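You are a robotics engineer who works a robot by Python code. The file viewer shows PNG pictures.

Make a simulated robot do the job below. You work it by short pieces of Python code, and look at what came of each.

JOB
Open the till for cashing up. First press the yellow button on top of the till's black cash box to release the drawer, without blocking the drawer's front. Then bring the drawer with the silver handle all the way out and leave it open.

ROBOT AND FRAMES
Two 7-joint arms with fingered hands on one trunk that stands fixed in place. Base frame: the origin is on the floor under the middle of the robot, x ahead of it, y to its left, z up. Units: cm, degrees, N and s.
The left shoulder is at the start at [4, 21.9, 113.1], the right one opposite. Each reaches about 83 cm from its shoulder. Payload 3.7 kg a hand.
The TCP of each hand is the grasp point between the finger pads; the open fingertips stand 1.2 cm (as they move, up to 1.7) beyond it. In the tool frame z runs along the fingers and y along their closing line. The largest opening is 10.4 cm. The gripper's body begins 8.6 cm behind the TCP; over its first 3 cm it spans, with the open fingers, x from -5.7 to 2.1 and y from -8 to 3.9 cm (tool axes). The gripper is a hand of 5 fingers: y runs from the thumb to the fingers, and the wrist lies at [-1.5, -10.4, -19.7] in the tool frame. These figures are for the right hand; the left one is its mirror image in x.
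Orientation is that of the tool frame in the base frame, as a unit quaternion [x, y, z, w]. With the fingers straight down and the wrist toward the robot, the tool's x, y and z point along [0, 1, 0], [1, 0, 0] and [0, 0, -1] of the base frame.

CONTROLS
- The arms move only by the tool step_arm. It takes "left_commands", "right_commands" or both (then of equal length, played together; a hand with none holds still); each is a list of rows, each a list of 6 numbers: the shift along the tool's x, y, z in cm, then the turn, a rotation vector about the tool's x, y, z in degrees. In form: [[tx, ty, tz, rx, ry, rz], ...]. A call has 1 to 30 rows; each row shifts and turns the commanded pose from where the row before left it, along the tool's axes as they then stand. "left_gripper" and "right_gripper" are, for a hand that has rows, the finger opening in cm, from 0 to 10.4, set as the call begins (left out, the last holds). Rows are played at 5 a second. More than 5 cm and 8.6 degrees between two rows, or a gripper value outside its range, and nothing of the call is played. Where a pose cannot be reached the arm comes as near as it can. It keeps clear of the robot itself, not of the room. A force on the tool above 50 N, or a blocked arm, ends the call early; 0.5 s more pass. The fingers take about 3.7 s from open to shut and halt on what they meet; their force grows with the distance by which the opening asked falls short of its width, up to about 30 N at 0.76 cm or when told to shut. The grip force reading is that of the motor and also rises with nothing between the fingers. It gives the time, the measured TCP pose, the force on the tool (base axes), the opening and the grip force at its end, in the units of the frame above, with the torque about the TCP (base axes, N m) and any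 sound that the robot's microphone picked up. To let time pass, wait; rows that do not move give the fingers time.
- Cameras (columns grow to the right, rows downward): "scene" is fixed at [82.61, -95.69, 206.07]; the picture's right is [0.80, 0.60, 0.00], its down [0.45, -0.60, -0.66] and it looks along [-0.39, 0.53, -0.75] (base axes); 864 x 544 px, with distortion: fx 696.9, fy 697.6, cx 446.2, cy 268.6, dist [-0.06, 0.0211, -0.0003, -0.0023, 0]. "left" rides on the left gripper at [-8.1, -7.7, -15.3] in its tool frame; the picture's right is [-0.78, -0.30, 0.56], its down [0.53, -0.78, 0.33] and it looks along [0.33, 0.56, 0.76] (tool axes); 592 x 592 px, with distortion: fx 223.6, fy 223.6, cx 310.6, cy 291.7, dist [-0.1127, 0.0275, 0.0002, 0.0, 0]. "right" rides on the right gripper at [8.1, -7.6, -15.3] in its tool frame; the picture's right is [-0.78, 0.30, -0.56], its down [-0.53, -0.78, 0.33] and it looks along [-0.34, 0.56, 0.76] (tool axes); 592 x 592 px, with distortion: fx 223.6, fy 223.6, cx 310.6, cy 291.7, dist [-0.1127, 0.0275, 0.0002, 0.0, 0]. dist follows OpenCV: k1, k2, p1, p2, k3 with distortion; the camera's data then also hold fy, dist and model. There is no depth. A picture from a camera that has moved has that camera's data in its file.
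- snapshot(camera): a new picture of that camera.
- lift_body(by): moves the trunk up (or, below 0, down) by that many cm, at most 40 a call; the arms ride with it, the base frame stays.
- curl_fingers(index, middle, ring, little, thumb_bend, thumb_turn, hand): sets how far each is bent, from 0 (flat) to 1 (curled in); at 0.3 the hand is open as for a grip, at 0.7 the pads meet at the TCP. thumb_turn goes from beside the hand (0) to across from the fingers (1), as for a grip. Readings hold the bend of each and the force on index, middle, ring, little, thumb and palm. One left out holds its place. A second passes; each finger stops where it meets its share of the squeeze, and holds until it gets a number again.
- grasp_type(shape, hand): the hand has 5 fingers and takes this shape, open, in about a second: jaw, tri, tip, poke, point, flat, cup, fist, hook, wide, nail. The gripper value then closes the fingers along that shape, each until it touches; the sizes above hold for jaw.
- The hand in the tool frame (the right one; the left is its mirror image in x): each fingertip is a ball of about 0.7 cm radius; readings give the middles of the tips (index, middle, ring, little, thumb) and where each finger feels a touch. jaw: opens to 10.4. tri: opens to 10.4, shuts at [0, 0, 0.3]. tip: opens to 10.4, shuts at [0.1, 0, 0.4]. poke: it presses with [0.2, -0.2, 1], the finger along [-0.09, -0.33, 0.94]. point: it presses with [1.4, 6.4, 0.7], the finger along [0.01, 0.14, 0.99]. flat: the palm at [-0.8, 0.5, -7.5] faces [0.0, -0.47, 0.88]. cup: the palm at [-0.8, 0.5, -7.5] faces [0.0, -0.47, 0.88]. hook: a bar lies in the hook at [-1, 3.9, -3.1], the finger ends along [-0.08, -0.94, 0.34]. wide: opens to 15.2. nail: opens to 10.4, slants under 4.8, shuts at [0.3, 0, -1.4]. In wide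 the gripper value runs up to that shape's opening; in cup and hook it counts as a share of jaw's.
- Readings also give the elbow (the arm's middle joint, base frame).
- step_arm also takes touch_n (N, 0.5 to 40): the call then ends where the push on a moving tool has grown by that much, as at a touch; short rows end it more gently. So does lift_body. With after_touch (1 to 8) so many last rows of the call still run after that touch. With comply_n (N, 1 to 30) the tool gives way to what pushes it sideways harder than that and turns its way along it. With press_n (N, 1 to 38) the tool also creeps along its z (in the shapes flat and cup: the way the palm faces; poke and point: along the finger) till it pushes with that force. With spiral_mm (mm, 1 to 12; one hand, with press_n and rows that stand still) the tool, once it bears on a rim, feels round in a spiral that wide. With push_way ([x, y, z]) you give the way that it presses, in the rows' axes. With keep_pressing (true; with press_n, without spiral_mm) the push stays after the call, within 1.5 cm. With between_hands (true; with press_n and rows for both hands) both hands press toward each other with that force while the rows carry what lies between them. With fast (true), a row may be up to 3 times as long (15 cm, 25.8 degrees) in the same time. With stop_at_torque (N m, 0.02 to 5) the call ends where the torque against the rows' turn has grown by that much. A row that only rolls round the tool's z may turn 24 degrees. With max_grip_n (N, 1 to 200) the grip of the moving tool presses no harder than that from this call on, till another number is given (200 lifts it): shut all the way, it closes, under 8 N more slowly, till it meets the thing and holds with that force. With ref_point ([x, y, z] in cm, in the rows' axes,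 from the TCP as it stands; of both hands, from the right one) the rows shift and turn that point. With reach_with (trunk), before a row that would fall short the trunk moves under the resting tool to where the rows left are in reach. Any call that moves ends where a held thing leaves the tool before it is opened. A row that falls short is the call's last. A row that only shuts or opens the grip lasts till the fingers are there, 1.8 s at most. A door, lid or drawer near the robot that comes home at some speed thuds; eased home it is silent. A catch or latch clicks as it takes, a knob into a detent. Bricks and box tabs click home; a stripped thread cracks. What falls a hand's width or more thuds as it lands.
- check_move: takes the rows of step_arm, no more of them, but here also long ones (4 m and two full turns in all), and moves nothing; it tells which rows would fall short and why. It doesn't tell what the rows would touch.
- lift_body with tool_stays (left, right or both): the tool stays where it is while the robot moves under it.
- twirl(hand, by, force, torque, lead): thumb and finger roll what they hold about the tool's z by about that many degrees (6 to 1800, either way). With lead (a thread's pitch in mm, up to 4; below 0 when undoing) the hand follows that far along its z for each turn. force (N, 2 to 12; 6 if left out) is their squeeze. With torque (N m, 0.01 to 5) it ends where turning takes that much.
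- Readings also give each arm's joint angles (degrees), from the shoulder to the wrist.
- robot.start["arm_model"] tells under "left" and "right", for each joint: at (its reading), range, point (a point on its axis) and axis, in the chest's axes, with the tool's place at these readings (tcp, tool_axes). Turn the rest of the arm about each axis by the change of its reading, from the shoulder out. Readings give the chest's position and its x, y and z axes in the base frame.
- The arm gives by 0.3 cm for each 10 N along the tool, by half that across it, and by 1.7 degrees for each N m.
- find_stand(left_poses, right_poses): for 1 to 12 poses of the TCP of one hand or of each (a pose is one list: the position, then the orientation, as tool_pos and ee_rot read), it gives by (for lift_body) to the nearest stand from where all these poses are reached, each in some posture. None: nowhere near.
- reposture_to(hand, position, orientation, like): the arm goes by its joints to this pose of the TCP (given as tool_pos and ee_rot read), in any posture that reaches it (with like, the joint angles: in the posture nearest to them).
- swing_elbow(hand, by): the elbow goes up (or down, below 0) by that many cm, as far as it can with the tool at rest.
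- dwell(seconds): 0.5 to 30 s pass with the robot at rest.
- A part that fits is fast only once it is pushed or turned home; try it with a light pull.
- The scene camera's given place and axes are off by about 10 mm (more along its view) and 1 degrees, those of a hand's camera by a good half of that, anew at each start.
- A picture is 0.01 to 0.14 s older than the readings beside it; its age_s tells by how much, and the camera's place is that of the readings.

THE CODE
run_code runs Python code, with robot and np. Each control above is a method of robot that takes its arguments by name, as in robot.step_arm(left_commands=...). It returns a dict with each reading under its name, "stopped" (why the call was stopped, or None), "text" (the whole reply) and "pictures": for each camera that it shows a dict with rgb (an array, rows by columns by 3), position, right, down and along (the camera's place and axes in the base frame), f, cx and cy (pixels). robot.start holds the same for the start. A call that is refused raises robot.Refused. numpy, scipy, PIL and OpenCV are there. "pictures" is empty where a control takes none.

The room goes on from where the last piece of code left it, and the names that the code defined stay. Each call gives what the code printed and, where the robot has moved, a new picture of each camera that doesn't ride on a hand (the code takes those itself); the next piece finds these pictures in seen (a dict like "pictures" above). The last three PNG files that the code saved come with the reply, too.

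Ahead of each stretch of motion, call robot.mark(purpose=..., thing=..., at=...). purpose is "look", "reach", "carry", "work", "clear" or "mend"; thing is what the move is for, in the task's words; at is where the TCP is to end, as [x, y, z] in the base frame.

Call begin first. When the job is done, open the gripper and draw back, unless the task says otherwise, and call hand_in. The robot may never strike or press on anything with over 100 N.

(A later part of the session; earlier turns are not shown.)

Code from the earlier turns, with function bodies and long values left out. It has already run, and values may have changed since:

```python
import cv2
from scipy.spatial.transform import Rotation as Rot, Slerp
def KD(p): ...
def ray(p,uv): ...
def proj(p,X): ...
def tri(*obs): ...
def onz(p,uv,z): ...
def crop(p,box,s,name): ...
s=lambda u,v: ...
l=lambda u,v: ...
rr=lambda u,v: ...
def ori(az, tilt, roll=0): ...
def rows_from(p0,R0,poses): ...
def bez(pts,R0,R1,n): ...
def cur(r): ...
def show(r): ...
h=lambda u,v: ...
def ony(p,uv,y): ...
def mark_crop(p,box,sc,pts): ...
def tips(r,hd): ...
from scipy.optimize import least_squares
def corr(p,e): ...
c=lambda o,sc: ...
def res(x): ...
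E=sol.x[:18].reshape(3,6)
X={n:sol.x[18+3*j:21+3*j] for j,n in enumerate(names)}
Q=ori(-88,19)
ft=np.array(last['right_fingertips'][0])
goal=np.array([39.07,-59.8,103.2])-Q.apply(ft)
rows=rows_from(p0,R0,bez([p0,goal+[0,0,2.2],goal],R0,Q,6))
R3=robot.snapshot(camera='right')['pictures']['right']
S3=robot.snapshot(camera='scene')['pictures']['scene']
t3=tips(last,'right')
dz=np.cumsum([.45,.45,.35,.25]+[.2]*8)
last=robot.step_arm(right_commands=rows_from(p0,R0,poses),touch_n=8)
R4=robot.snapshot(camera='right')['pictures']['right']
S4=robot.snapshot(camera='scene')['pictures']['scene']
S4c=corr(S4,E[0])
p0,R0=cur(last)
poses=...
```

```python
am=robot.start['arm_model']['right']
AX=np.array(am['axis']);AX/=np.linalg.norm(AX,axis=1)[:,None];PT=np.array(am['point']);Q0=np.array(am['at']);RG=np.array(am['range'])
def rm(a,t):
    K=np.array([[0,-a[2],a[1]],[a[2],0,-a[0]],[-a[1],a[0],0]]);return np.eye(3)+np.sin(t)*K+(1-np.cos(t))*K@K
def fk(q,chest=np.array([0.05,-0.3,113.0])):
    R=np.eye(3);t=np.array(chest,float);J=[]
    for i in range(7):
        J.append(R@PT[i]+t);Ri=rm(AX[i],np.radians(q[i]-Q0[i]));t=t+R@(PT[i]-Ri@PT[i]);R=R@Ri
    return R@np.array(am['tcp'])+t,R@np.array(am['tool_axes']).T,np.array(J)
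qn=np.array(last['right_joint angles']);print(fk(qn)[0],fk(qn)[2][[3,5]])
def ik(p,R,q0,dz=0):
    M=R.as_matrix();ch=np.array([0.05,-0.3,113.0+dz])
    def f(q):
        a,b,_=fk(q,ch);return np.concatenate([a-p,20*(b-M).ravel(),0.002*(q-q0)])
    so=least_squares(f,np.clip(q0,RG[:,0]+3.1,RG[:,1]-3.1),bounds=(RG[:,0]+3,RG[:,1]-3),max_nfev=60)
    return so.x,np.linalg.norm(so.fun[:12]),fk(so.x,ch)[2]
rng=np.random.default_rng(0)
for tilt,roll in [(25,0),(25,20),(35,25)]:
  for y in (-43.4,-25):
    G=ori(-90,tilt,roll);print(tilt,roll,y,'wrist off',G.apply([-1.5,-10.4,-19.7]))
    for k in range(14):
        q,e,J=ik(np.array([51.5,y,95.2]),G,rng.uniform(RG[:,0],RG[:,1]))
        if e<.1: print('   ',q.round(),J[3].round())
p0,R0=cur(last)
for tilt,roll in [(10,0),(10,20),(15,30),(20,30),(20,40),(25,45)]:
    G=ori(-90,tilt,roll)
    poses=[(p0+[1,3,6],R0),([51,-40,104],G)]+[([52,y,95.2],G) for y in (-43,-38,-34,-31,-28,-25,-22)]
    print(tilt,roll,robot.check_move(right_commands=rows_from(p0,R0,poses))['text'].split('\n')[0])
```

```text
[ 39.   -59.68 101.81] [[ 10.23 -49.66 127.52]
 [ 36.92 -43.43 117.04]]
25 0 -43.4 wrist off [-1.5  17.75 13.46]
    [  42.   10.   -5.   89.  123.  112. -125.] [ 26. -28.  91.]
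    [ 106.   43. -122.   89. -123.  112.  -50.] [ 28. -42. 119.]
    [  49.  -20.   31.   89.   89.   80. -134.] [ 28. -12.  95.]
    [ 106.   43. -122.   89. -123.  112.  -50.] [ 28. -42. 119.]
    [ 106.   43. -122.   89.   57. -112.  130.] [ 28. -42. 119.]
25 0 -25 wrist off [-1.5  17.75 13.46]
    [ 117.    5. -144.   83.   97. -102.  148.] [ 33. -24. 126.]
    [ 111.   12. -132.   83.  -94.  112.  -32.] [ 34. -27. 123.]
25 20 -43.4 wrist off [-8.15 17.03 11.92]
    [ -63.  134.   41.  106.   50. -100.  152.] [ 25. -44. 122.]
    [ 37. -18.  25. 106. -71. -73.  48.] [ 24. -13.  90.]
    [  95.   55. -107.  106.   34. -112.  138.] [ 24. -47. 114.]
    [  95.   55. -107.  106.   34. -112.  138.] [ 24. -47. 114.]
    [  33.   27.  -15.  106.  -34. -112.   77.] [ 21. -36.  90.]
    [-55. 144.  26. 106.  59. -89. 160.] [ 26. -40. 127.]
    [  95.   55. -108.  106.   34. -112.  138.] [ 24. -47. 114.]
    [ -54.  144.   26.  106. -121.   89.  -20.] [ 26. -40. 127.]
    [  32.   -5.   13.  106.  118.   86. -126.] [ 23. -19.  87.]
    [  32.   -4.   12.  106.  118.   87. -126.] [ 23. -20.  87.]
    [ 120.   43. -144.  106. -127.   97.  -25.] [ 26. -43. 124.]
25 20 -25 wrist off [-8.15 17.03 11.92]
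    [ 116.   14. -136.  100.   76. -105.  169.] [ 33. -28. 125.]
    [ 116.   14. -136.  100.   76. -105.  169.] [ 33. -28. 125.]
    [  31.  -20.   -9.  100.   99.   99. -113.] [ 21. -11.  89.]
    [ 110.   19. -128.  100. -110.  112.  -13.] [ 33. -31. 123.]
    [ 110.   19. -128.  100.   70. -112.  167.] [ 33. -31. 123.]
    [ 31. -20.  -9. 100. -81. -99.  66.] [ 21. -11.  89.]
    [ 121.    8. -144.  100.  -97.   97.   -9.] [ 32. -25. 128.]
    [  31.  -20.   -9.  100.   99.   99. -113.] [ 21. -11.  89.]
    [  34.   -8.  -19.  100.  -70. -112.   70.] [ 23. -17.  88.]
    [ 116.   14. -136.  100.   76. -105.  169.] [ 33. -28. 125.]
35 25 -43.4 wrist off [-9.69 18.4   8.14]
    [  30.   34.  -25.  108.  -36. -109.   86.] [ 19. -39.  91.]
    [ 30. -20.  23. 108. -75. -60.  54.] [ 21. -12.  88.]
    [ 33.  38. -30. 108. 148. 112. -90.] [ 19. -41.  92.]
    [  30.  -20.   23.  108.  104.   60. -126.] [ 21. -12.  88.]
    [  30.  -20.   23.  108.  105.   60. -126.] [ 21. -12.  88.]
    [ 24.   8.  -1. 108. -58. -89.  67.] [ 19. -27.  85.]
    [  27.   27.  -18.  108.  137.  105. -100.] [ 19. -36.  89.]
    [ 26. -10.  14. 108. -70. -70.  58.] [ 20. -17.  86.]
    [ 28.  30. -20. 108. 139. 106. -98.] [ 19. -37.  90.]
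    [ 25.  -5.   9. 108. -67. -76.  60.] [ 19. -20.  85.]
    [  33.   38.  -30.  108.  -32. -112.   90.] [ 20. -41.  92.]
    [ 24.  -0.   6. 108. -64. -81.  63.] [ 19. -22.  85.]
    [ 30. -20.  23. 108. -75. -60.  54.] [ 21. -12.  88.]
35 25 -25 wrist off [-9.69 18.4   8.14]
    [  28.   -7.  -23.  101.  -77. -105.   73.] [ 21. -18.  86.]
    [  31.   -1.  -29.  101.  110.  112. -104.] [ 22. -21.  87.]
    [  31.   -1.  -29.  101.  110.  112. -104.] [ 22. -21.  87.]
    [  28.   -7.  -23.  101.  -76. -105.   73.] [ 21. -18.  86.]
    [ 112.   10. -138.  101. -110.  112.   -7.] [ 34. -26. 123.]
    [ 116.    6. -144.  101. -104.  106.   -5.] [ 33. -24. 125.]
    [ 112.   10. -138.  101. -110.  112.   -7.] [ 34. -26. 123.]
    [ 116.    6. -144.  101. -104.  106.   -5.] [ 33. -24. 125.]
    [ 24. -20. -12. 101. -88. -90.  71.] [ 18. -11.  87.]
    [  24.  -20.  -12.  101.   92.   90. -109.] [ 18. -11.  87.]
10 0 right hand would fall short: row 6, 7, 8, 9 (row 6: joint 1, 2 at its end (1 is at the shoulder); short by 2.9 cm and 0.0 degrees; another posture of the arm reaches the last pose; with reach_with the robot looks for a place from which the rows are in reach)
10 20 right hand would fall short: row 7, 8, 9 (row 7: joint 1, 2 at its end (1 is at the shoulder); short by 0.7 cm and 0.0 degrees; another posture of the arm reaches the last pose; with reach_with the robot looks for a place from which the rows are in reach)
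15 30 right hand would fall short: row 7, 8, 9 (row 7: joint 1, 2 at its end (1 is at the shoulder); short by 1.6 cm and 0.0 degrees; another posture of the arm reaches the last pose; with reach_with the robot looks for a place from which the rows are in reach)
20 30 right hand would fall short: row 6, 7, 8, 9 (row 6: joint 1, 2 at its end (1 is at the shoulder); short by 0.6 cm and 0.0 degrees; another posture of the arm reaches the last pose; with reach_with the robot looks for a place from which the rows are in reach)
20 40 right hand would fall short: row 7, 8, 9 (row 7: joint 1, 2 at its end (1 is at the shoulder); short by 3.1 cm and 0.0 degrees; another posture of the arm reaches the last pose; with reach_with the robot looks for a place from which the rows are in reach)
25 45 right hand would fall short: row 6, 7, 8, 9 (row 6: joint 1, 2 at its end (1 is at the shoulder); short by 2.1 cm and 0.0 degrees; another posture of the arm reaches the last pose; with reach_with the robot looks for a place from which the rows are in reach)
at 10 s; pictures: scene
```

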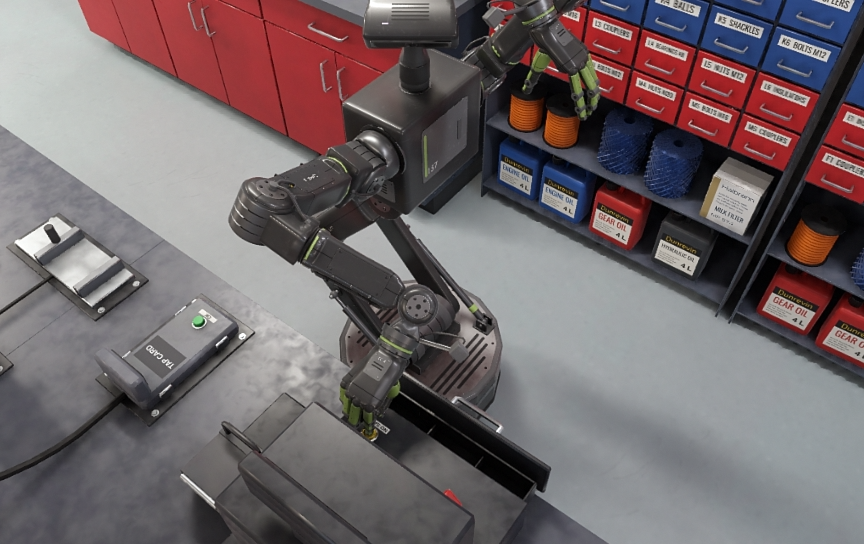

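```python
def under(al,rho):
    a,r=np.radians([al,rho]);y=np.array([0,np.cos(a),-np.sin(a)]);n=np.array([0,-np.sin(a),-np.cos(a)])
    z=np.cos(r)*n+np.sin(r)*np.array([1,0,0]);return Rot.from_matrix(np.array([np.cross(y,z),y,z]).T),n
BAR=np.array([49.5,-43.35,95.15])
hp=[[x,y,z] for x in (-5.8,-2,2.4) for y in (-5.5,0,4.1) for z in (-2.5,-7,-12)]+[[0.2,0,1]]
hp=np.array(hp+[[8.1,-7.6,-15.3],[-1.5,-10.4,-19.7]]);hr=np.array([0]*28+[3.5,5])
boxes={'box':([33,-88,91],[67,-54,100]),'btn':([38,-61,99],[40.2,-58.8,101]),'body':([35.5,-86,99],[64.5,-64.9,117]),'knob':([55,-66,105],[62,-60,112]),'drawer':([33,-54,91],[67,-46.4,99.6]),'handle':([44.5,-46.4,94.7],[55.5,-42.9,95.6])}
def clear(p,R):
    W=p+R.apply(hp);return {k:round(float((np.linalg.norm(np.maximum(0,np.maximum(np.array(a)-W,W-np.array(b))),axis=1)-hr).min()),1) for k,(a,b) in boxes.items()}
p0,R0=cur(last)
for al,rho in [(55,30),(55,40),(60,35),(60,45),(65,40),(70,45),(75,50)]:
    G,n=under(al,rho);pre=BAR-6*n
    poses=bez([p0,p0+[0,1,9],[49,-40,112],pre],R0,G,18)+[(BAR,G)]+[(np.array([BAR[0],y,BAR[2]]),G) for y in (-38,-34,-30,-28,-26,-24,-22,-20,-18)]
    print(al,rho,round(np.degrees((R0.inv()*G).magnitude())),robot.check_move(right_commands=rows_from(p0,R0,poses))['text'].split('\n')[0])
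G,n=under(60,40);pre=BAR-6*n;q=qn.copy()
for p,R in bez([p0,p0+[0,1,9],[49,-40,112],pre],R0,G,22)+[(BAR,G)]+[(np.array([BAR[0],y,BAR[2]]),G) for y in (-38,-30,-26,-24,-22)]:
    q,e,J=ik(p,R,q);print(p,q.round(),round(e,2),J[3].round(),J[5].round(),clear(p,R))
```

```text
55 30 172 right hand would fall short: row 27, 28 (row 27: joint 1, 2 at its end (1 is at the shoulder); short by 1.1 cm and 0.0 degrees; another posture of the arm reaches the last pose; with reach_with the robot looks for a place from which the rows are in reach)
55 40 169 right hand would fall short: row 28 (row 28: joint 1, 2 at its end (1 is at the shoulder); short by 1.0 cm and 0.0 degrees; another posture of the arm reaches the last pose; with reach_with the robot looks for a place from which the rows are in reach)
60 35 169 right hand would fall short: row 27, 28 (row 27: joint 1, 2 at its end (1 is at the shoulder); short by 1.8 cm and 0.0 degrees; another posture of the arm reaches the last pose; with reach_with the robot looks for a place from which the rows are in reach)
60 45 166 right hand would fall short: row 28 (row 28: joint 1, 2 at its end (1 is at the shoulder); short by 1.6 cm and 0.0 degrees; another posture of the arm reaches the last pose; with reach_with the robot looks for a place from which the rows are in reach)
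65 40 166 right hand would fall short: row 26, 27, 28 (row 26: joint 1, 2 at its end (1 is at the shoulder); short by 0.6 cm and 0.0 degrees; another posture of the arm reaches the last pose; with reach_with the robot looks for a place from which the rows are in reach)
70 45 162 right hand would fall short: row 26, 27, 28 (row 26: joint 1, 2 at its end (1 is at the shoulder); short by 1.1 cm and 0.0 degrees; another posture of the arm reaches the last pose; with reach_with the robot looks for a place from which the rows are in reach)
75 50 158 right hand would fall short: row 26, 27, 28 (row 26: joint 1, 2 at its end (1 is at the shoulder); short by 1.7 cm and 0.0 degrees; another posture of the arm reaches the last pose; with reach_with the robot looks for a place from which the rows are in reach)
[ 38.94 -59.67 102.23] [ -15.  119.    2.  106. -117.   90.  -61.] 0.0 [ 10. -50. 127.] [ 37. -44. 118.] {'box': 1.3, 'btn': 0.3, 'body': 2.0, 'knob': 11.3, 'drawer': 3.1, 'handle': 10.9}
[ 39.01 -59.44 103.02] [ -15.  118.    4.  105. -115.   92.  -58.] 0.0 [ 10. -50. 127.] [ 37. -44. 119.] {'box': 2.1, 'btn': 1.1, 'body': 2.0, 'knob': 11.1, 'drawer': 3.8, 'handle': 11.6}
[ 39.17 -59.06 103.87] [ -14.  118.    6.  104. -112.   93.  -55.] 0.0 [ 10. -50. 127.] [ 38. -44. 120.] {'box': 2.9, 'btn': 1.9, 'body': 2.1, 'knob': 11.2, 'drawer': 4.6, 'handle': 12.4}
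[ 39.42 -58.5  104.75] [ -15.  119.    8.  102. -109.   95.  -50.] 0.0 [ 10. -50. 128.] [ 38. -44. 122.] {'box': 3.8, 'btn': 2.8, 'body': 2.5, 'knob': 11.5, 'drawer': 5.4, 'handle': 13.1}
[ 39.78 -57.73 105.62] [ -15.  119.   11.  101. -105.   97.  -45.] 0.0 [ 10. -50. 128.] [ 38. -44. 123.] {'box': 4.7, 'btn': 3.8, 'body': 3.1, 'knob': 12.3, 'drawer': 6.3, 'handle': 13.3}
[ 40.26 -56.74 106.43] [ -16.  119.   13.  100. -101.   98.  -38.] 0.0 [ 10. -49. 128.] [ 39. -44. 124.] {'box': 5.6, 'btn': 4.9, 'body': 3.9, 'knob': 13.0, 'drawer': 6.7, 'handle': 13.4}
[ 40.84 -55.55 107.15] [-17. 120.  16.  99. -97.  99. -31.] 0.0 [ 11. -49. 128.] [ 39. -43. 126.] {'box': 6.3, 'btn': 6.2, 'body': 5.1, 'knob': 12.8, 'drawer': 6.9, 'handle': 13.4}
[ 41.53 -54.17 107.73] [-18. 121.  19.  98. -93.  99. -22.] 0.0 [ 11. -49. 128.] [ 40. -42. 127.] {'box': 6.9, 'btn': 7.6, 'body': 6.5, 'knob': 12.7, 'drawer': 7.3, 'handle': 13.6}
[ 42.31 -52.64 108.16] [-19. 121.  21.  98. -89.  98. -13.] 0.0 [ 11. -49. 129.] [ 40. -42. 127.] {'box': 7.4, 'btn': 9.1, 'body': 8.3, 'knob': 12.8, 'drawer': 7.2, 'handle': 13.6}
[ 43.15 -50.99 108.39] [-20. 122.  23.  98. -86.  97.  -3.] 0.0 [ 12. -48. 129.] [ 40. -41. 128.] {'box': 8.1, 'btn': 9.8, 'body': 10.2, 'knob': 13.2, 'drawer': 6.9, 'handle': 13.0}
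[ 44.02 -49.28 108.42] [-21. 123.  25.  98. -83.  95.   7.] 0.0 [ 12. -48. 129.] [ 40. -40. 128.] {'box': 8.9, 'btn': 10.4, 'body': 12.3, 'knob': 13.8, 'drawer': 6.6, 'handle': 12.3}
[ 44.9  -47.57 108.22] [-22. 123.  27. 100. -80.  92.  18.] 0.0 [ 12. -48. 129.] [ 40. -39. 128.] {'box': 9.3, 'btn': 11.3, 'body': 14.5, 'knob': 14.5, 'drawer': 7.0, 'handle': 11.1}
[ 45.75 -45.9  107.81] [-23. 123.  28. 101. -79.  88.  29.] 0.0 [ 13. -48. 129.] [ 40. -37. 128.] {'box': 9.6, 'btn': 12.5, 'body': 15.4, 'knob': 15.3, 'drawer': 7.0, 'handle': 10.2}
[ 46.55 -44.32 107.17] [-24. 124.  29. 103. -79.  84.  40.] 0.0 [ 13. -48. 129.] [ 40. -36. 127.] {'box': 10.2, 'btn': 14.0, 'body': 16.1, 'knob': 16.1, 'drawer': 6.8, 'handle': 9.9}
[ 47.27 -42.89 106.33] [-26. 124.  30. 105. -80.  79.  51.] 0.0 [ 14. -48. 129.] [ 40. -35. 126.] {'box': 11.3, 'btn': 15.5, 'body': 17.0, 'knob': 16.9, 'drawer': 5.9, 'handle': 9.2}
[ 47.9  -41.64 105.32] [-27. 124.  30. 108. -82.  74.  63.] 0.0 [ 14. -48. 129.] [ 40. -34. 125.] {'box': 12.5, 'btn': 17.2, 'body': 18.0, 'knob': 17.8, 'drawer': 5.9, 'handle': 8.1}
[ 48.42 -40.58 104.17] [-29. 125.  30. 110. -86.  70.  74.] 0.0 [ 15. -48. 129.] [ 39. -33. 123.] {'box': 13.3, 'btn': 18.7, 'body': 19.3, 'knob': 18.7, 'drawer': 6.5, 'handle': 6.9}
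[ 48.83 -39.73 102.93] [-31. 125.  30. 112. -90.  66.  85.] 0.0 [ 15. -47. 129.] [ 39. -32. 121.] {'box': 13.8, 'btn': 19.5, 'body': 20.7, 'knob': 19.4, 'drawer': 6.6, 'handle': 6.2}
[ 49.12 -39.09 101.64] [-33. 125.  30. 114. -95.  63.  96.] 0.0 [ 16. -47. 128.] [ 39. -31. 120.] {'box': 14.3, 'btn': 19.6, 'body': 22.1, 'knob': 20.1, 'drawer': 6.8, 'handle': 6.0}
[ 49.32 -38.63 100.37] [ -35.  125.   30.  116. -100.   61.  106.] 0.0 [ 17. -47. 128.] [ 38. -30. 118.] {'box': 14.1, 'btn': 19.4, 'body': 23.3, 'knob': 20.6, 'drawer': 7.0, 'handle': 5.6}
[ 49.44 -38.33  99.19] [ -38.  125.   31.  117. -105.   59.  115.] 0.0 [ 17. -47. 127.] [ 38. -30. 117.] {'box': 13.9, 'btn': 19.3, 'body': 24.1, 'knob': 21.1, 'drawer': 7.3, 'handle': 4.9}
[ 49.5  -38.15  98.15] [ -40.  125.   31.  118. -110.   58.  123.] 0.0 [ 18. -47. 127.] [ 38. -29. 115.] {'box': 13.8, 'btn': 19.3, 'body': 24.3, 'knob': 21.5, 'drawer': 6.8, 'handle': 4.5}
[ 49.5  -43.35  95.15] [ -40.  118.   26.  115. -115.   54.  116.] 0.0 [ 16. -50. 124.] [ 38. -35. 112.] {'box': 8.2, 'btn': 14.3, 'body': 19.1, 'knob': 17.5, 'drawer': 0.8, 'handle': 0.0}
[ 49.5  -38.    95.15] [ -45.  126.   31.  118. -115.   57.  127.] 0.0 [ 19. -47. 126.] [ 38. -29. 112.] {'box': 13.6, 'btn': 19.3, 'body': 24.5, 'knob': 22.1, 'drawer': 6.0, 'handle': 4.1}
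[ 49.5  -30.    95.15] [ -50.  139.   38.  120. -113.   60.  141.] 0.0 [ 24. -42. 128.] [ 38. -21. 112.] {'box': 21.6, 'btn': 27.0, 'body': 32.5, 'knob': 29.4, 'drawer': 14.0, 'handle': 11.4}
[ 49.5  -26.    95.15] [ -54.  144.   44.  119. -112.   64.  145.] 0.0 [ 26. -40. 127.] [ 38. -17. 112.] {'box': 25.6, 'btn': 30.9, 'body': 36.5, 'knob': 33.2, 'drawer': 18.0, 'handle': 15.2}
[ 49.5  -24.    95.15] [ -60.  144.   51.  119. -113.   70.  145.] 0.0 [ 28. -39. 125.] [ 38. -15. 112.] {'box': 27.6, 'btn': 32.9, 'body': 38.5, 'knob': 35.1, 'drawer': 20.0, 'handle': 17.1}
[ 49.5  -22.    95.15] [ -63.  144.   57.  119. -113.   73.  145.] 0.69 [ 28. -39. 124.] [ 38. -14. 113.] {'box': 29.6, 'btn': 34.9, 'body': 40.5, 'knob': 37.0, 'drawer': 22.0, 'handle': 19.0}
at 10 s; pictures: scene
```

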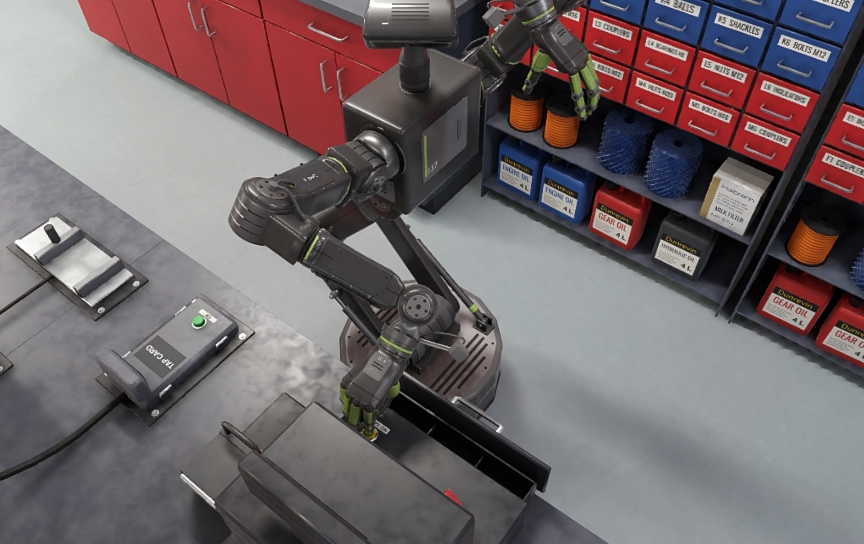

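```python
G,n=under(60,36);pre=BAR-6*n
p0,R0=cur(last)
poses=bez([p0,p0+[0,3.5,9],[49,-39,109],pre],R0,G,26)
cl_=[clear(p,R) for p,R in poses];print({k:min(c_[k] for c_ in cl_[1:]) for k in boxes})
rows=rows_from(p0,R0,poses);print(np.linalg.norm(np.array(rows)[:,3:],axis=1).max())
ck=robot.check_move(right_commands=rows)['text'];print(ck)
if ck.startswith('every'):
    robot.mark(purpose="reach",thing="silver handle of the drawer",at=[float(v) for v in BAR])
    last=robot.step_arm(right_commands=rows); show(last)
    if last['stopped'] is None:
        last=robot.grasp_type(shape='tri',hand='right'); show(last)
    R5=robot.snapshot(camera='right')['pictures']['right']
    mark_crop(corr(R5,E[1]),(0,0,592,592),2,np.array([[45,-43.35,95.15],[55,-43.35,95.15],BAR])).save('r.png')
```

```text
{'box': 1.8, 'btn': 0.8, 'body': 2.3, 'knob': 11.4, 'drawer': 3.5, 'handle': 4.5}
8.101385545686467
every row is in reach
right fingertips at the last pose, as now bent (base frame): [[49.5, -38.4, 97.5], [47.5, -34.6, 100.3], [48.3, -33.4, 101.4], [48.9, -32.4, 102.2], [46.6, -35.8, 99.6]]
stopped None
t 15.3
right_tool_pos [49.58, -38.08, 97.83]
right_ee_rot [-0.154, 0.824, -0.477, 0.265]
right_wrist_force [-0.4, -0.4, -0.3]
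right_torque [0.01, -0.01, -0.01]
right_finger_gap 0.02
right_grasp_force 0.0
right_finger forces [0.0, 0.1, 0.1, 0.0, 0.0, 0.0]
right_fingertips [[0.14, 0.01, 0.3], [-0.93, -0.39, -4.64], [-2.48, -0.71, -5.54], [-3.73, -0.88, -6.2], [0.66, -0.31, -4.15]]
right_joint angles [-40.7, 129.0, 31.2, 115.9, -105.8, 60.0, 124.6]
right_elbow [18.62, -45.65, 127.77]
chest position [0.17, -0.21, 113.09]
>> right joints allow a turn about the tool's z of: [50.0, -80.0]
stopped None
t 16.2
right_tool_pos [49.58, -38.11, 97.93]
right_ee_rot [-0.155, 0.824, -0.476, 0.265]
right_wrist_force [0.0, 0.5, 0.3]
right_torque [0.02, 0.0, -0.02]
right_finger_gap 9.63
right_grasp_force 0.2
right_finger forces [0.0, 0.1, 0.1, 0.0, 0.0, 0.0]
right_fingertips [[0.7, 5.32, 0.48], [-0.96, 5.25, 0.51], [-2.48, -0.71, -5.54], [-3.64, -0.84, -6.15], [-0.04, -5.66, 0.22]]
right_joint angles [-40.7, 129.0, 31.2, 115.9, -105.7, 60.0, 124.4]
right_elbow [18.62, -45.65, 127.77]
chest position [0.16, -0.21, 113.09]
445 583 | 552 697 | 502 644 |
at 16 s; pictures: scene, r.png
```

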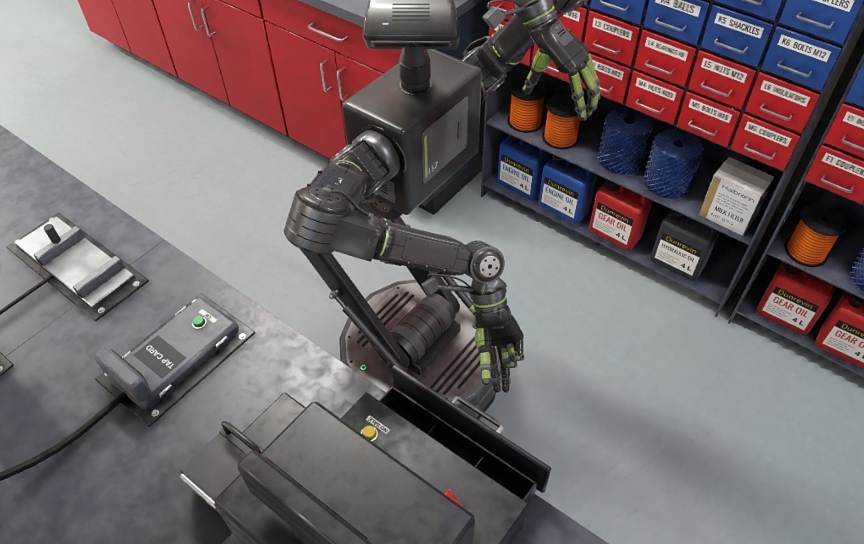

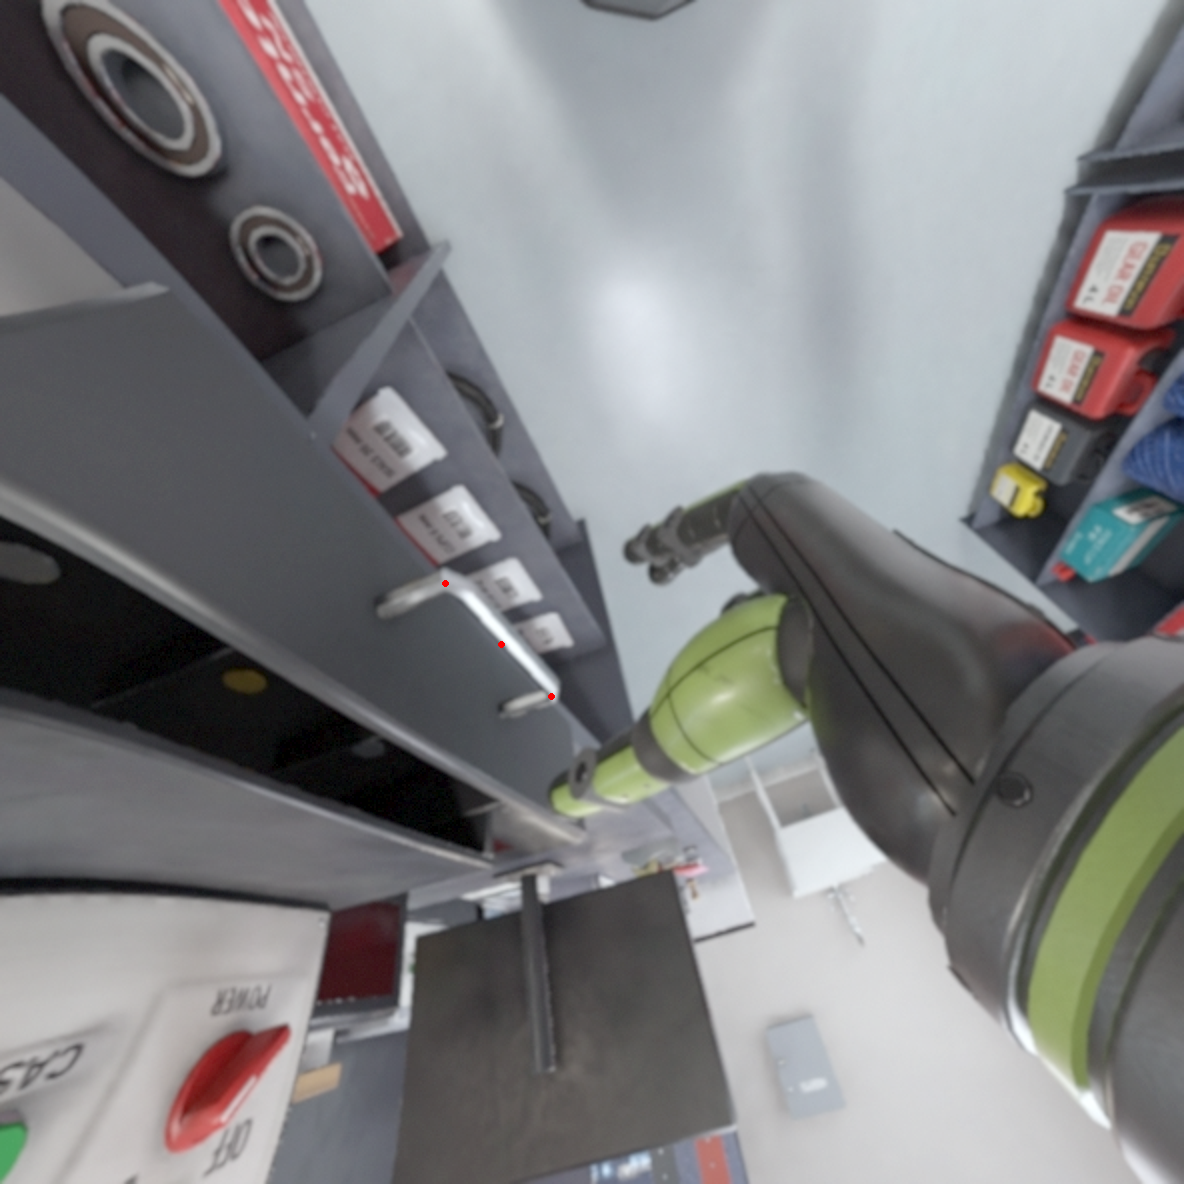

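```python
R5c=corr(R5,E[1])
a=tri((S4c,(456,398)),(R5c,h(452,580)));b=tri((S4c,(502,428)),(R5c,h(553,691)));print(a,b)
BAR=np.array([49.5,-43.2,95.0])
goal=BAR+0.35*n
p0,R0=cur(last)
last=robot.step_arm(right_commands=rows_from(p0,R0,bez([p0,goal],R0,G,14)),right_gripper=2.4,touch_n=6); show(last)
R6=robot.snapshot(camera='right')['pictures']['right']
crop(R6,(200,230,400,430),5,'r0.png')
if last['stopped'] is None:
    last=robot.step_arm(right_commands=[[0]*6],right_gripper=0,max_grip_n=20); show(last)
    R6=robot.snapshot(camera='right')['pictures']['right']
    crop(R6,(200,230,400,430),5,'r.png')
S6=robot.snapshot(camera='scene')['pictures']['scene'];crop(S6,(410,350,540,460),8,'s.png')
```

```text
(array([ 45.01, -43.2 ,  95.  ]), [0.14, 0.14]) (array([ 55.01, -43.21,  94.86]), [0.01, 0.01])
stopped None
t 19.5
right_tool_pos [49.32, -43.58, 94.87]
right_ee_rot [-0.155, 0.824, -0.476, 0.265]
right_wrist_force [0.5, 0.0, -0.7]
right_torque [-0.04, 0.04, -0.02]
right_finger_gap 2.23
right_grasp_force 0.2
right_finger forces [0.0, 0.1, 0.0, 0.0, 0.1, 0.0]
right_fingertips [[0.78, 1.95, 0.4], [-0.85, 1.98, 0.4], [-2.53, -0.67, -5.58], [-3.64, -0.84, -6.15], [0.04, -1.97, 0.25]]
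right_joint angles [-41.1, 121.6, 25.8, 113.2, -111.0, 55.7, 118.4]
right_elbow [16.92, -48.58, 124.71]
chest position [0.14, -0.25, 113.09]
>> right joints allow a turn about the tool's z of: [50.0, -90.0]
stopped None
t 21.4
right_tool_pos [49.48, -43.73, 94.58]
right_ee_rot [-0.155, 0.824, -0.477, 0.263]
right_wrist_force [0.2, -1.9, 0.3]
right_torque [0.0, 0.01, 0.0]
right_finger_gap 0.0
right_grasp_force 13.0
right_finger forces [0.1, 5.9, 0.1, 0.1, 0.0, 0.0]
right_fingertips [[0.82, 0.46, 0.33], [-0.95, 0.64, 0.27], [-2.58, -0.72, -6.17], [-3.58, -0.84, -6.68], [-0.1, -0.17, 0.07]]
right_joint angles [-41.2, 121.6, 25.7, 113.1, -111.0, 55.8, 118.4]
right_elbow [16.92, -48.58, 124.71]
chest position [0.06, -0.24, 113.01]
>> right joints allow a turn about the tool's z of: [50.0, -90.0]
at 21 s; pictures: scene, r0.png, r.png, s.png
```

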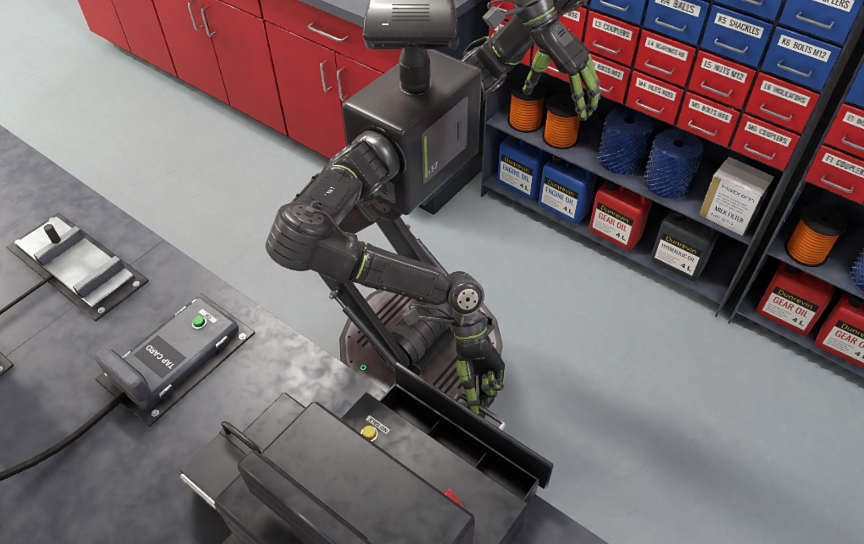

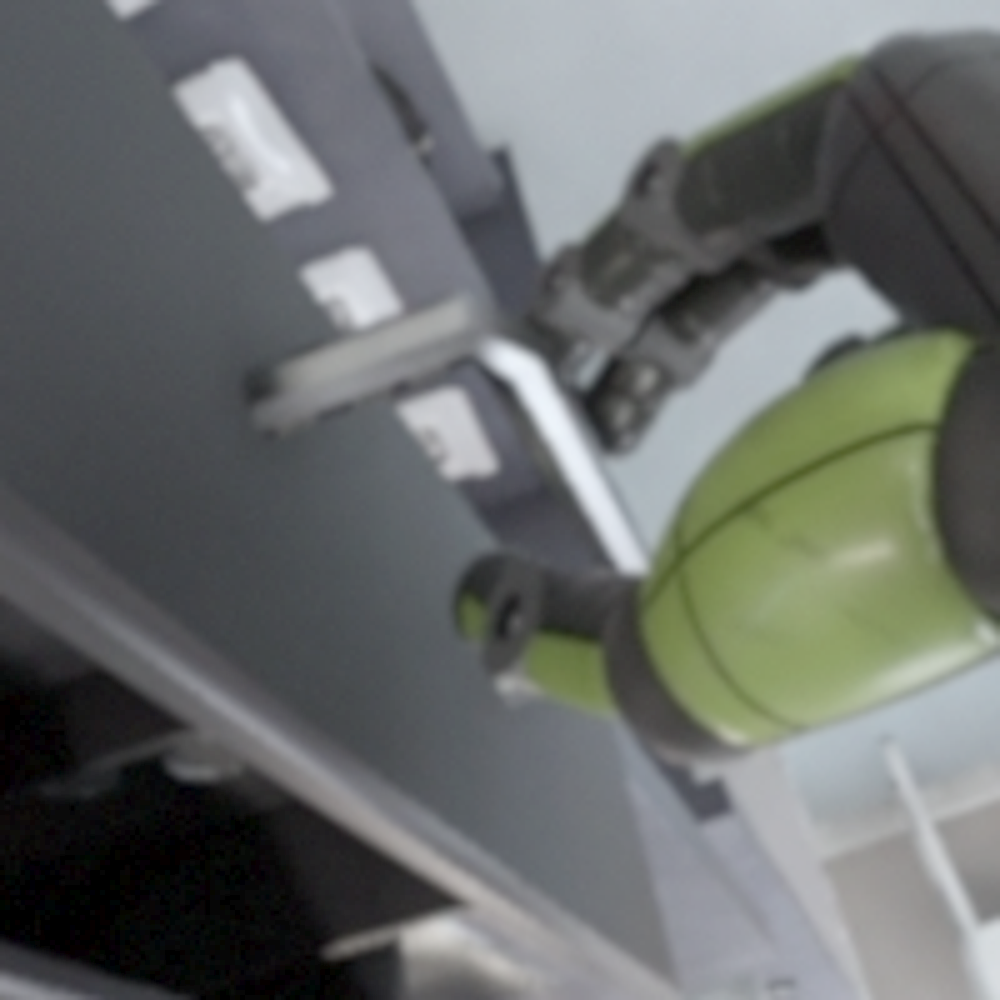

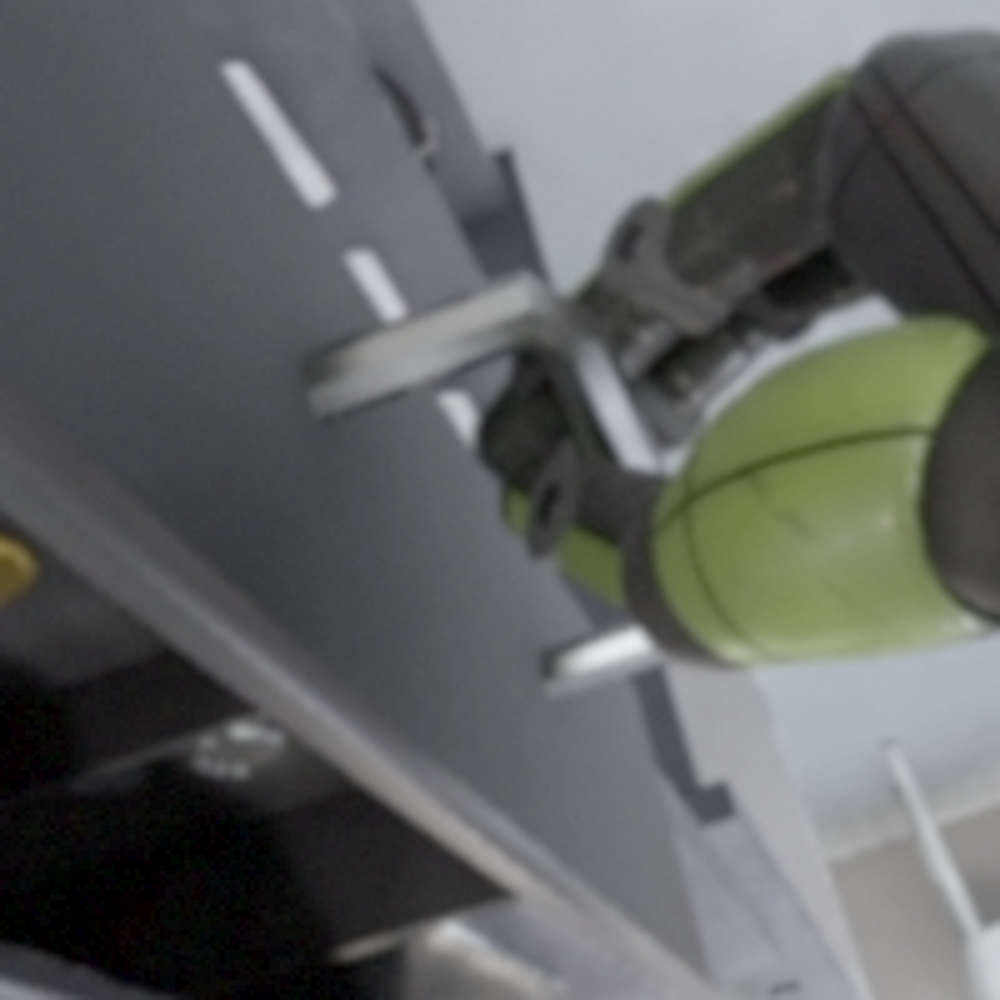

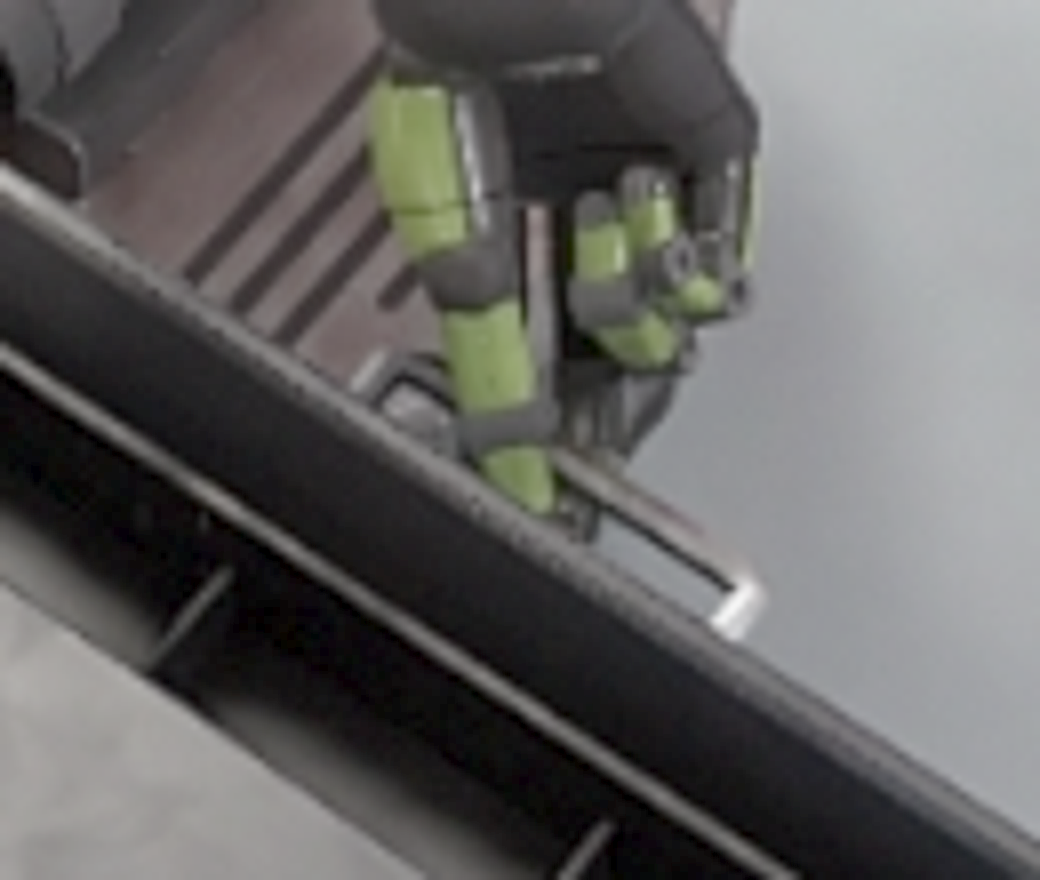

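```python
p0,R0=cur(last)
rows=rows_from(p0,R0,[(p0+[0,0.7*i,0],R0) for i in range(1,31)])
print(robot.check_move(right_commands=rows)['text'])
robot.mark(purpose="work",thing="drawer with the silver handle",at=[49.5,-27,94.6])
last=robot.step_arm(right_commands=rows,touch_n=9); show(last)
R7=robot.snapshot(camera='right')['pictures']['right'];crop(R7,(0,0,592,592),2,'r.png')
S7=robot.snapshot(camera='scene')['pictures']['scene'];crop(S7,(360,270,640,520),4,'s.png')
```

```text
every row is in reach
right fingertips at the last pose, as now bent (base frame): [[48.8, -23.1, 93.9], [50.2, -22.1, 94.4], [47.6, -17.4, 98.6], [48.2, -16.6, 99.2], [49.4, -22.8, 94.8]]
stopped stopped in row 16 (right hand): the force on the tool changed by as much as was asked; the commanded pose now lies on the row's line, as far along as the tool got
t 26.4
right_tool_pos [49.37, -33.67, 94.63]
right_ee_rot [-0.156, 0.823, -0.478, 0.264]
right_wrist_force [0.2, -5.6, 1.0]
right_torque [0.04, 0.04, 0.06]
right_finger_gap 0.0
right_grasp_force 19.4
right_finger forces [0.0, 0.0, 0.0, 0.0, 0.1, 0.0]
right_fingertips [[0.78, 0.58, 0.36], [-0.74, 0.49, 0.3], [-2.46, -0.42, -6.52], [-3.67, -0.49, -7.0], [-0.02, -0.03, 0.06]]
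right_joint angles [-48.1, 136.1, 34.2, 117.7, -110.0, 59.7, 136.5]
right_elbow [22.89, -42.88, 127.63]
chest position [0.03, -0.24, 113.01]
>> right joints allow a turn about the tool's z of: [40.0, -50.0]
>> stopped in row 16 (right hand): the force on the tool changed by as much as was asked; the commanded pose now lies on the row's line, as far along as the tool got
at 26 s; pictures: scene, r.png, s.png
```

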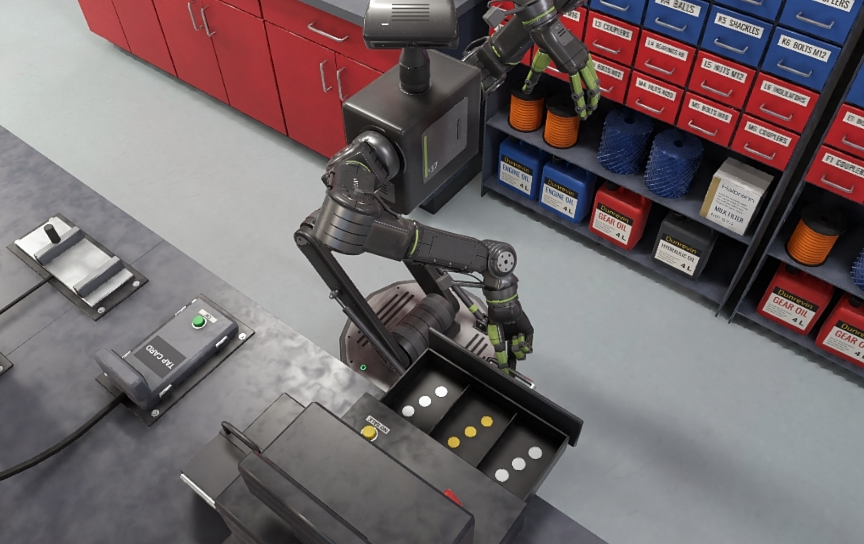

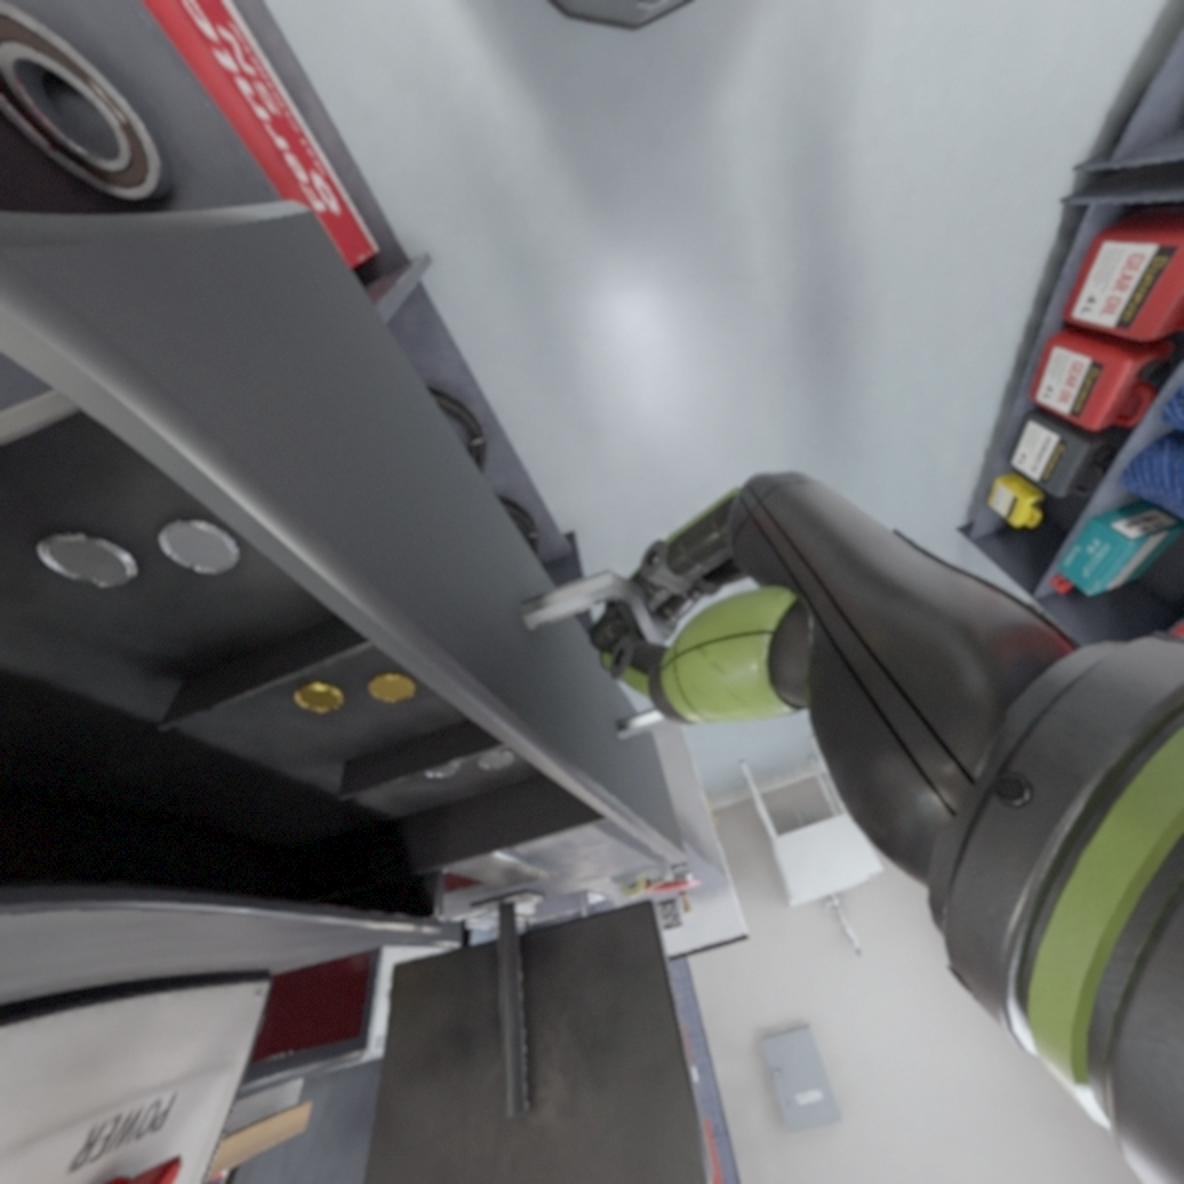

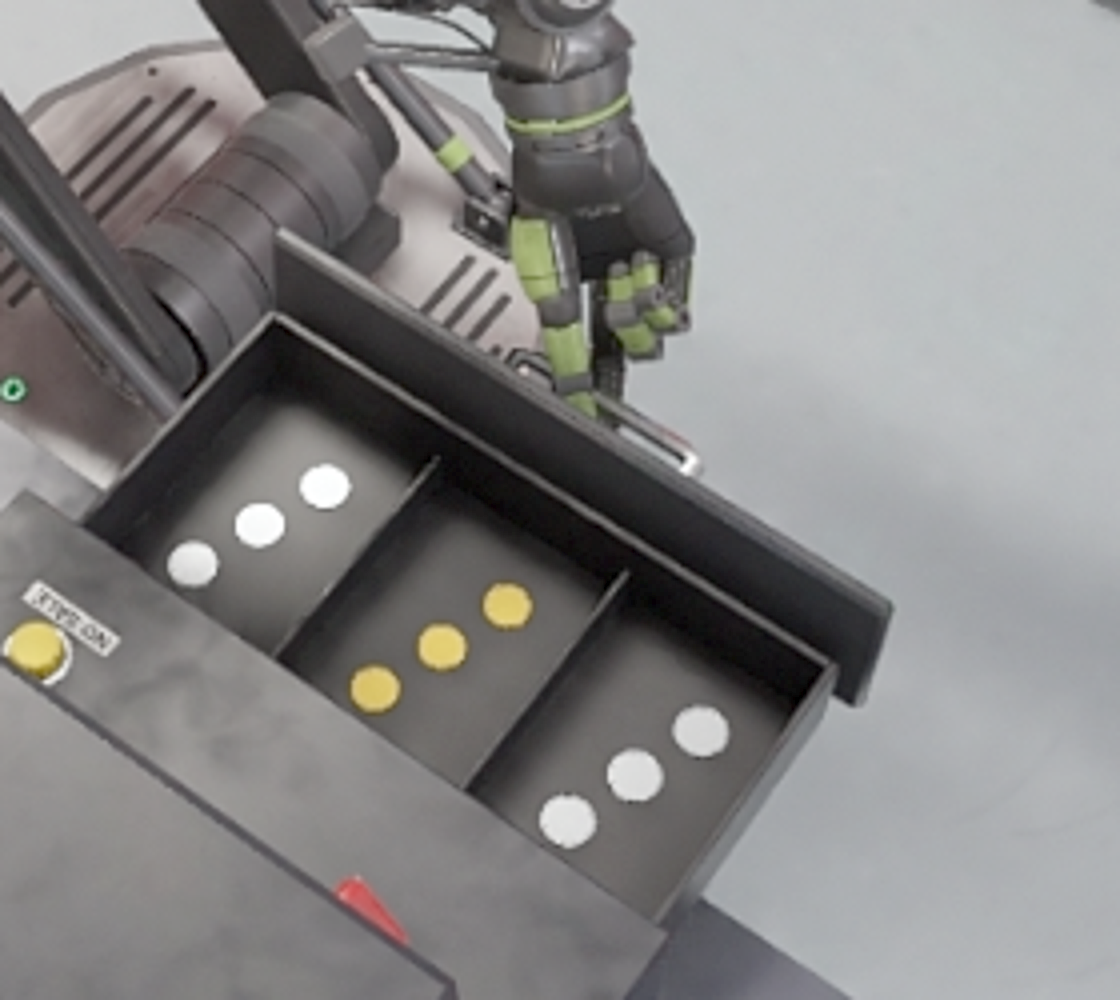

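```python
p0,R0=cur(last)
robot.mark(purpose="work",thing="drawer with the silver handle",at=[49.4,-33.3,94.6])
rows=rows_from(p0,R0,[(p0+[0,0.2*i,0],R0) for i in range(1,9)])
last=robot.step_arm(right_commands=rows,touch_n=9); show(last)
R8=robot.snapshot(camera='right')['pictures']['right'];crop(R8,(200,230,400,430),5,'r.png')
S8=robot.snapshot(camera='scene')['pictures']['scene'];crop(S8,(360,270,640,520),4,'s.png')
def coins(p):
    a=p['rgb'].astype(int);m=((a[...,0]-a[...,2]>50)&(a[...,1]-a[...,2]>40)).astype(np.uint8);m[:360]=0;m[:,:420]=0;m[:,560:]=0
    k,_,stt,ce=cv2.connectedComponentsWithStats(m);return [onz(corr(p,E[0]),ce[i],92.5) for i in range(1,k) if stt[i,4]>40]
print(coins(S7),coins(S8),sep='\n')
```

```text
stopped stopped in row 6 (right hand): the force on the tool changed by as much as was asked; the commanded pose now lies on the row's line, as far along as the tool got
t 28.0
right_tool_pos [49.39, -33.63, 94.64]
right_ee_rot [-0.155, 0.824, -0.477, 0.264]
right_wrist_force [-0.6, -7.2, 0.9]
right_torque [0.06, -0.02, 0.01]
right_finger_gap 0.0
right_grasp_force 19.5
right_finger forces [0.0, 0.0, 0.0, 0.0, 0.1, 0.1]
right_fingertips [[0.73, 0.66, 0.45], [-0.64, 0.36, 0.26], [-2.46, -0.42, -6.52], [-3.67, -0.49, -7.0], [0.07, -0.02, 0.08]]
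right_joint angles [-48.1, 136.1, 34.1, 117.7, -110.0, 59.6, 136.5]
right_elbow [22.89, -42.88, 127.63]
chest position [0.04, -0.2, 113.01]
>> right joints allow a turn about the tool's z of: [40.0, -50.0]
>> stopped in row 6 (right hand): the force on the tool changed by as much as was asked; the commanded pose now lies on the row's line, as far along as the tool got
[array([ 51.37, -42.64,  92.5 ]), array([ 50.18, -46.08,  92.5 ]), array([ 49.03, -49.59,  92.5 ])]
[array([ 51.37, -42.64,  92.5 ]), array([ 50.17, -46.1 ,  92.5 ]), array([ 49.02, -49.58,  92.5 ])]
at 28 s; pictures: scene, r.png, s.png
```

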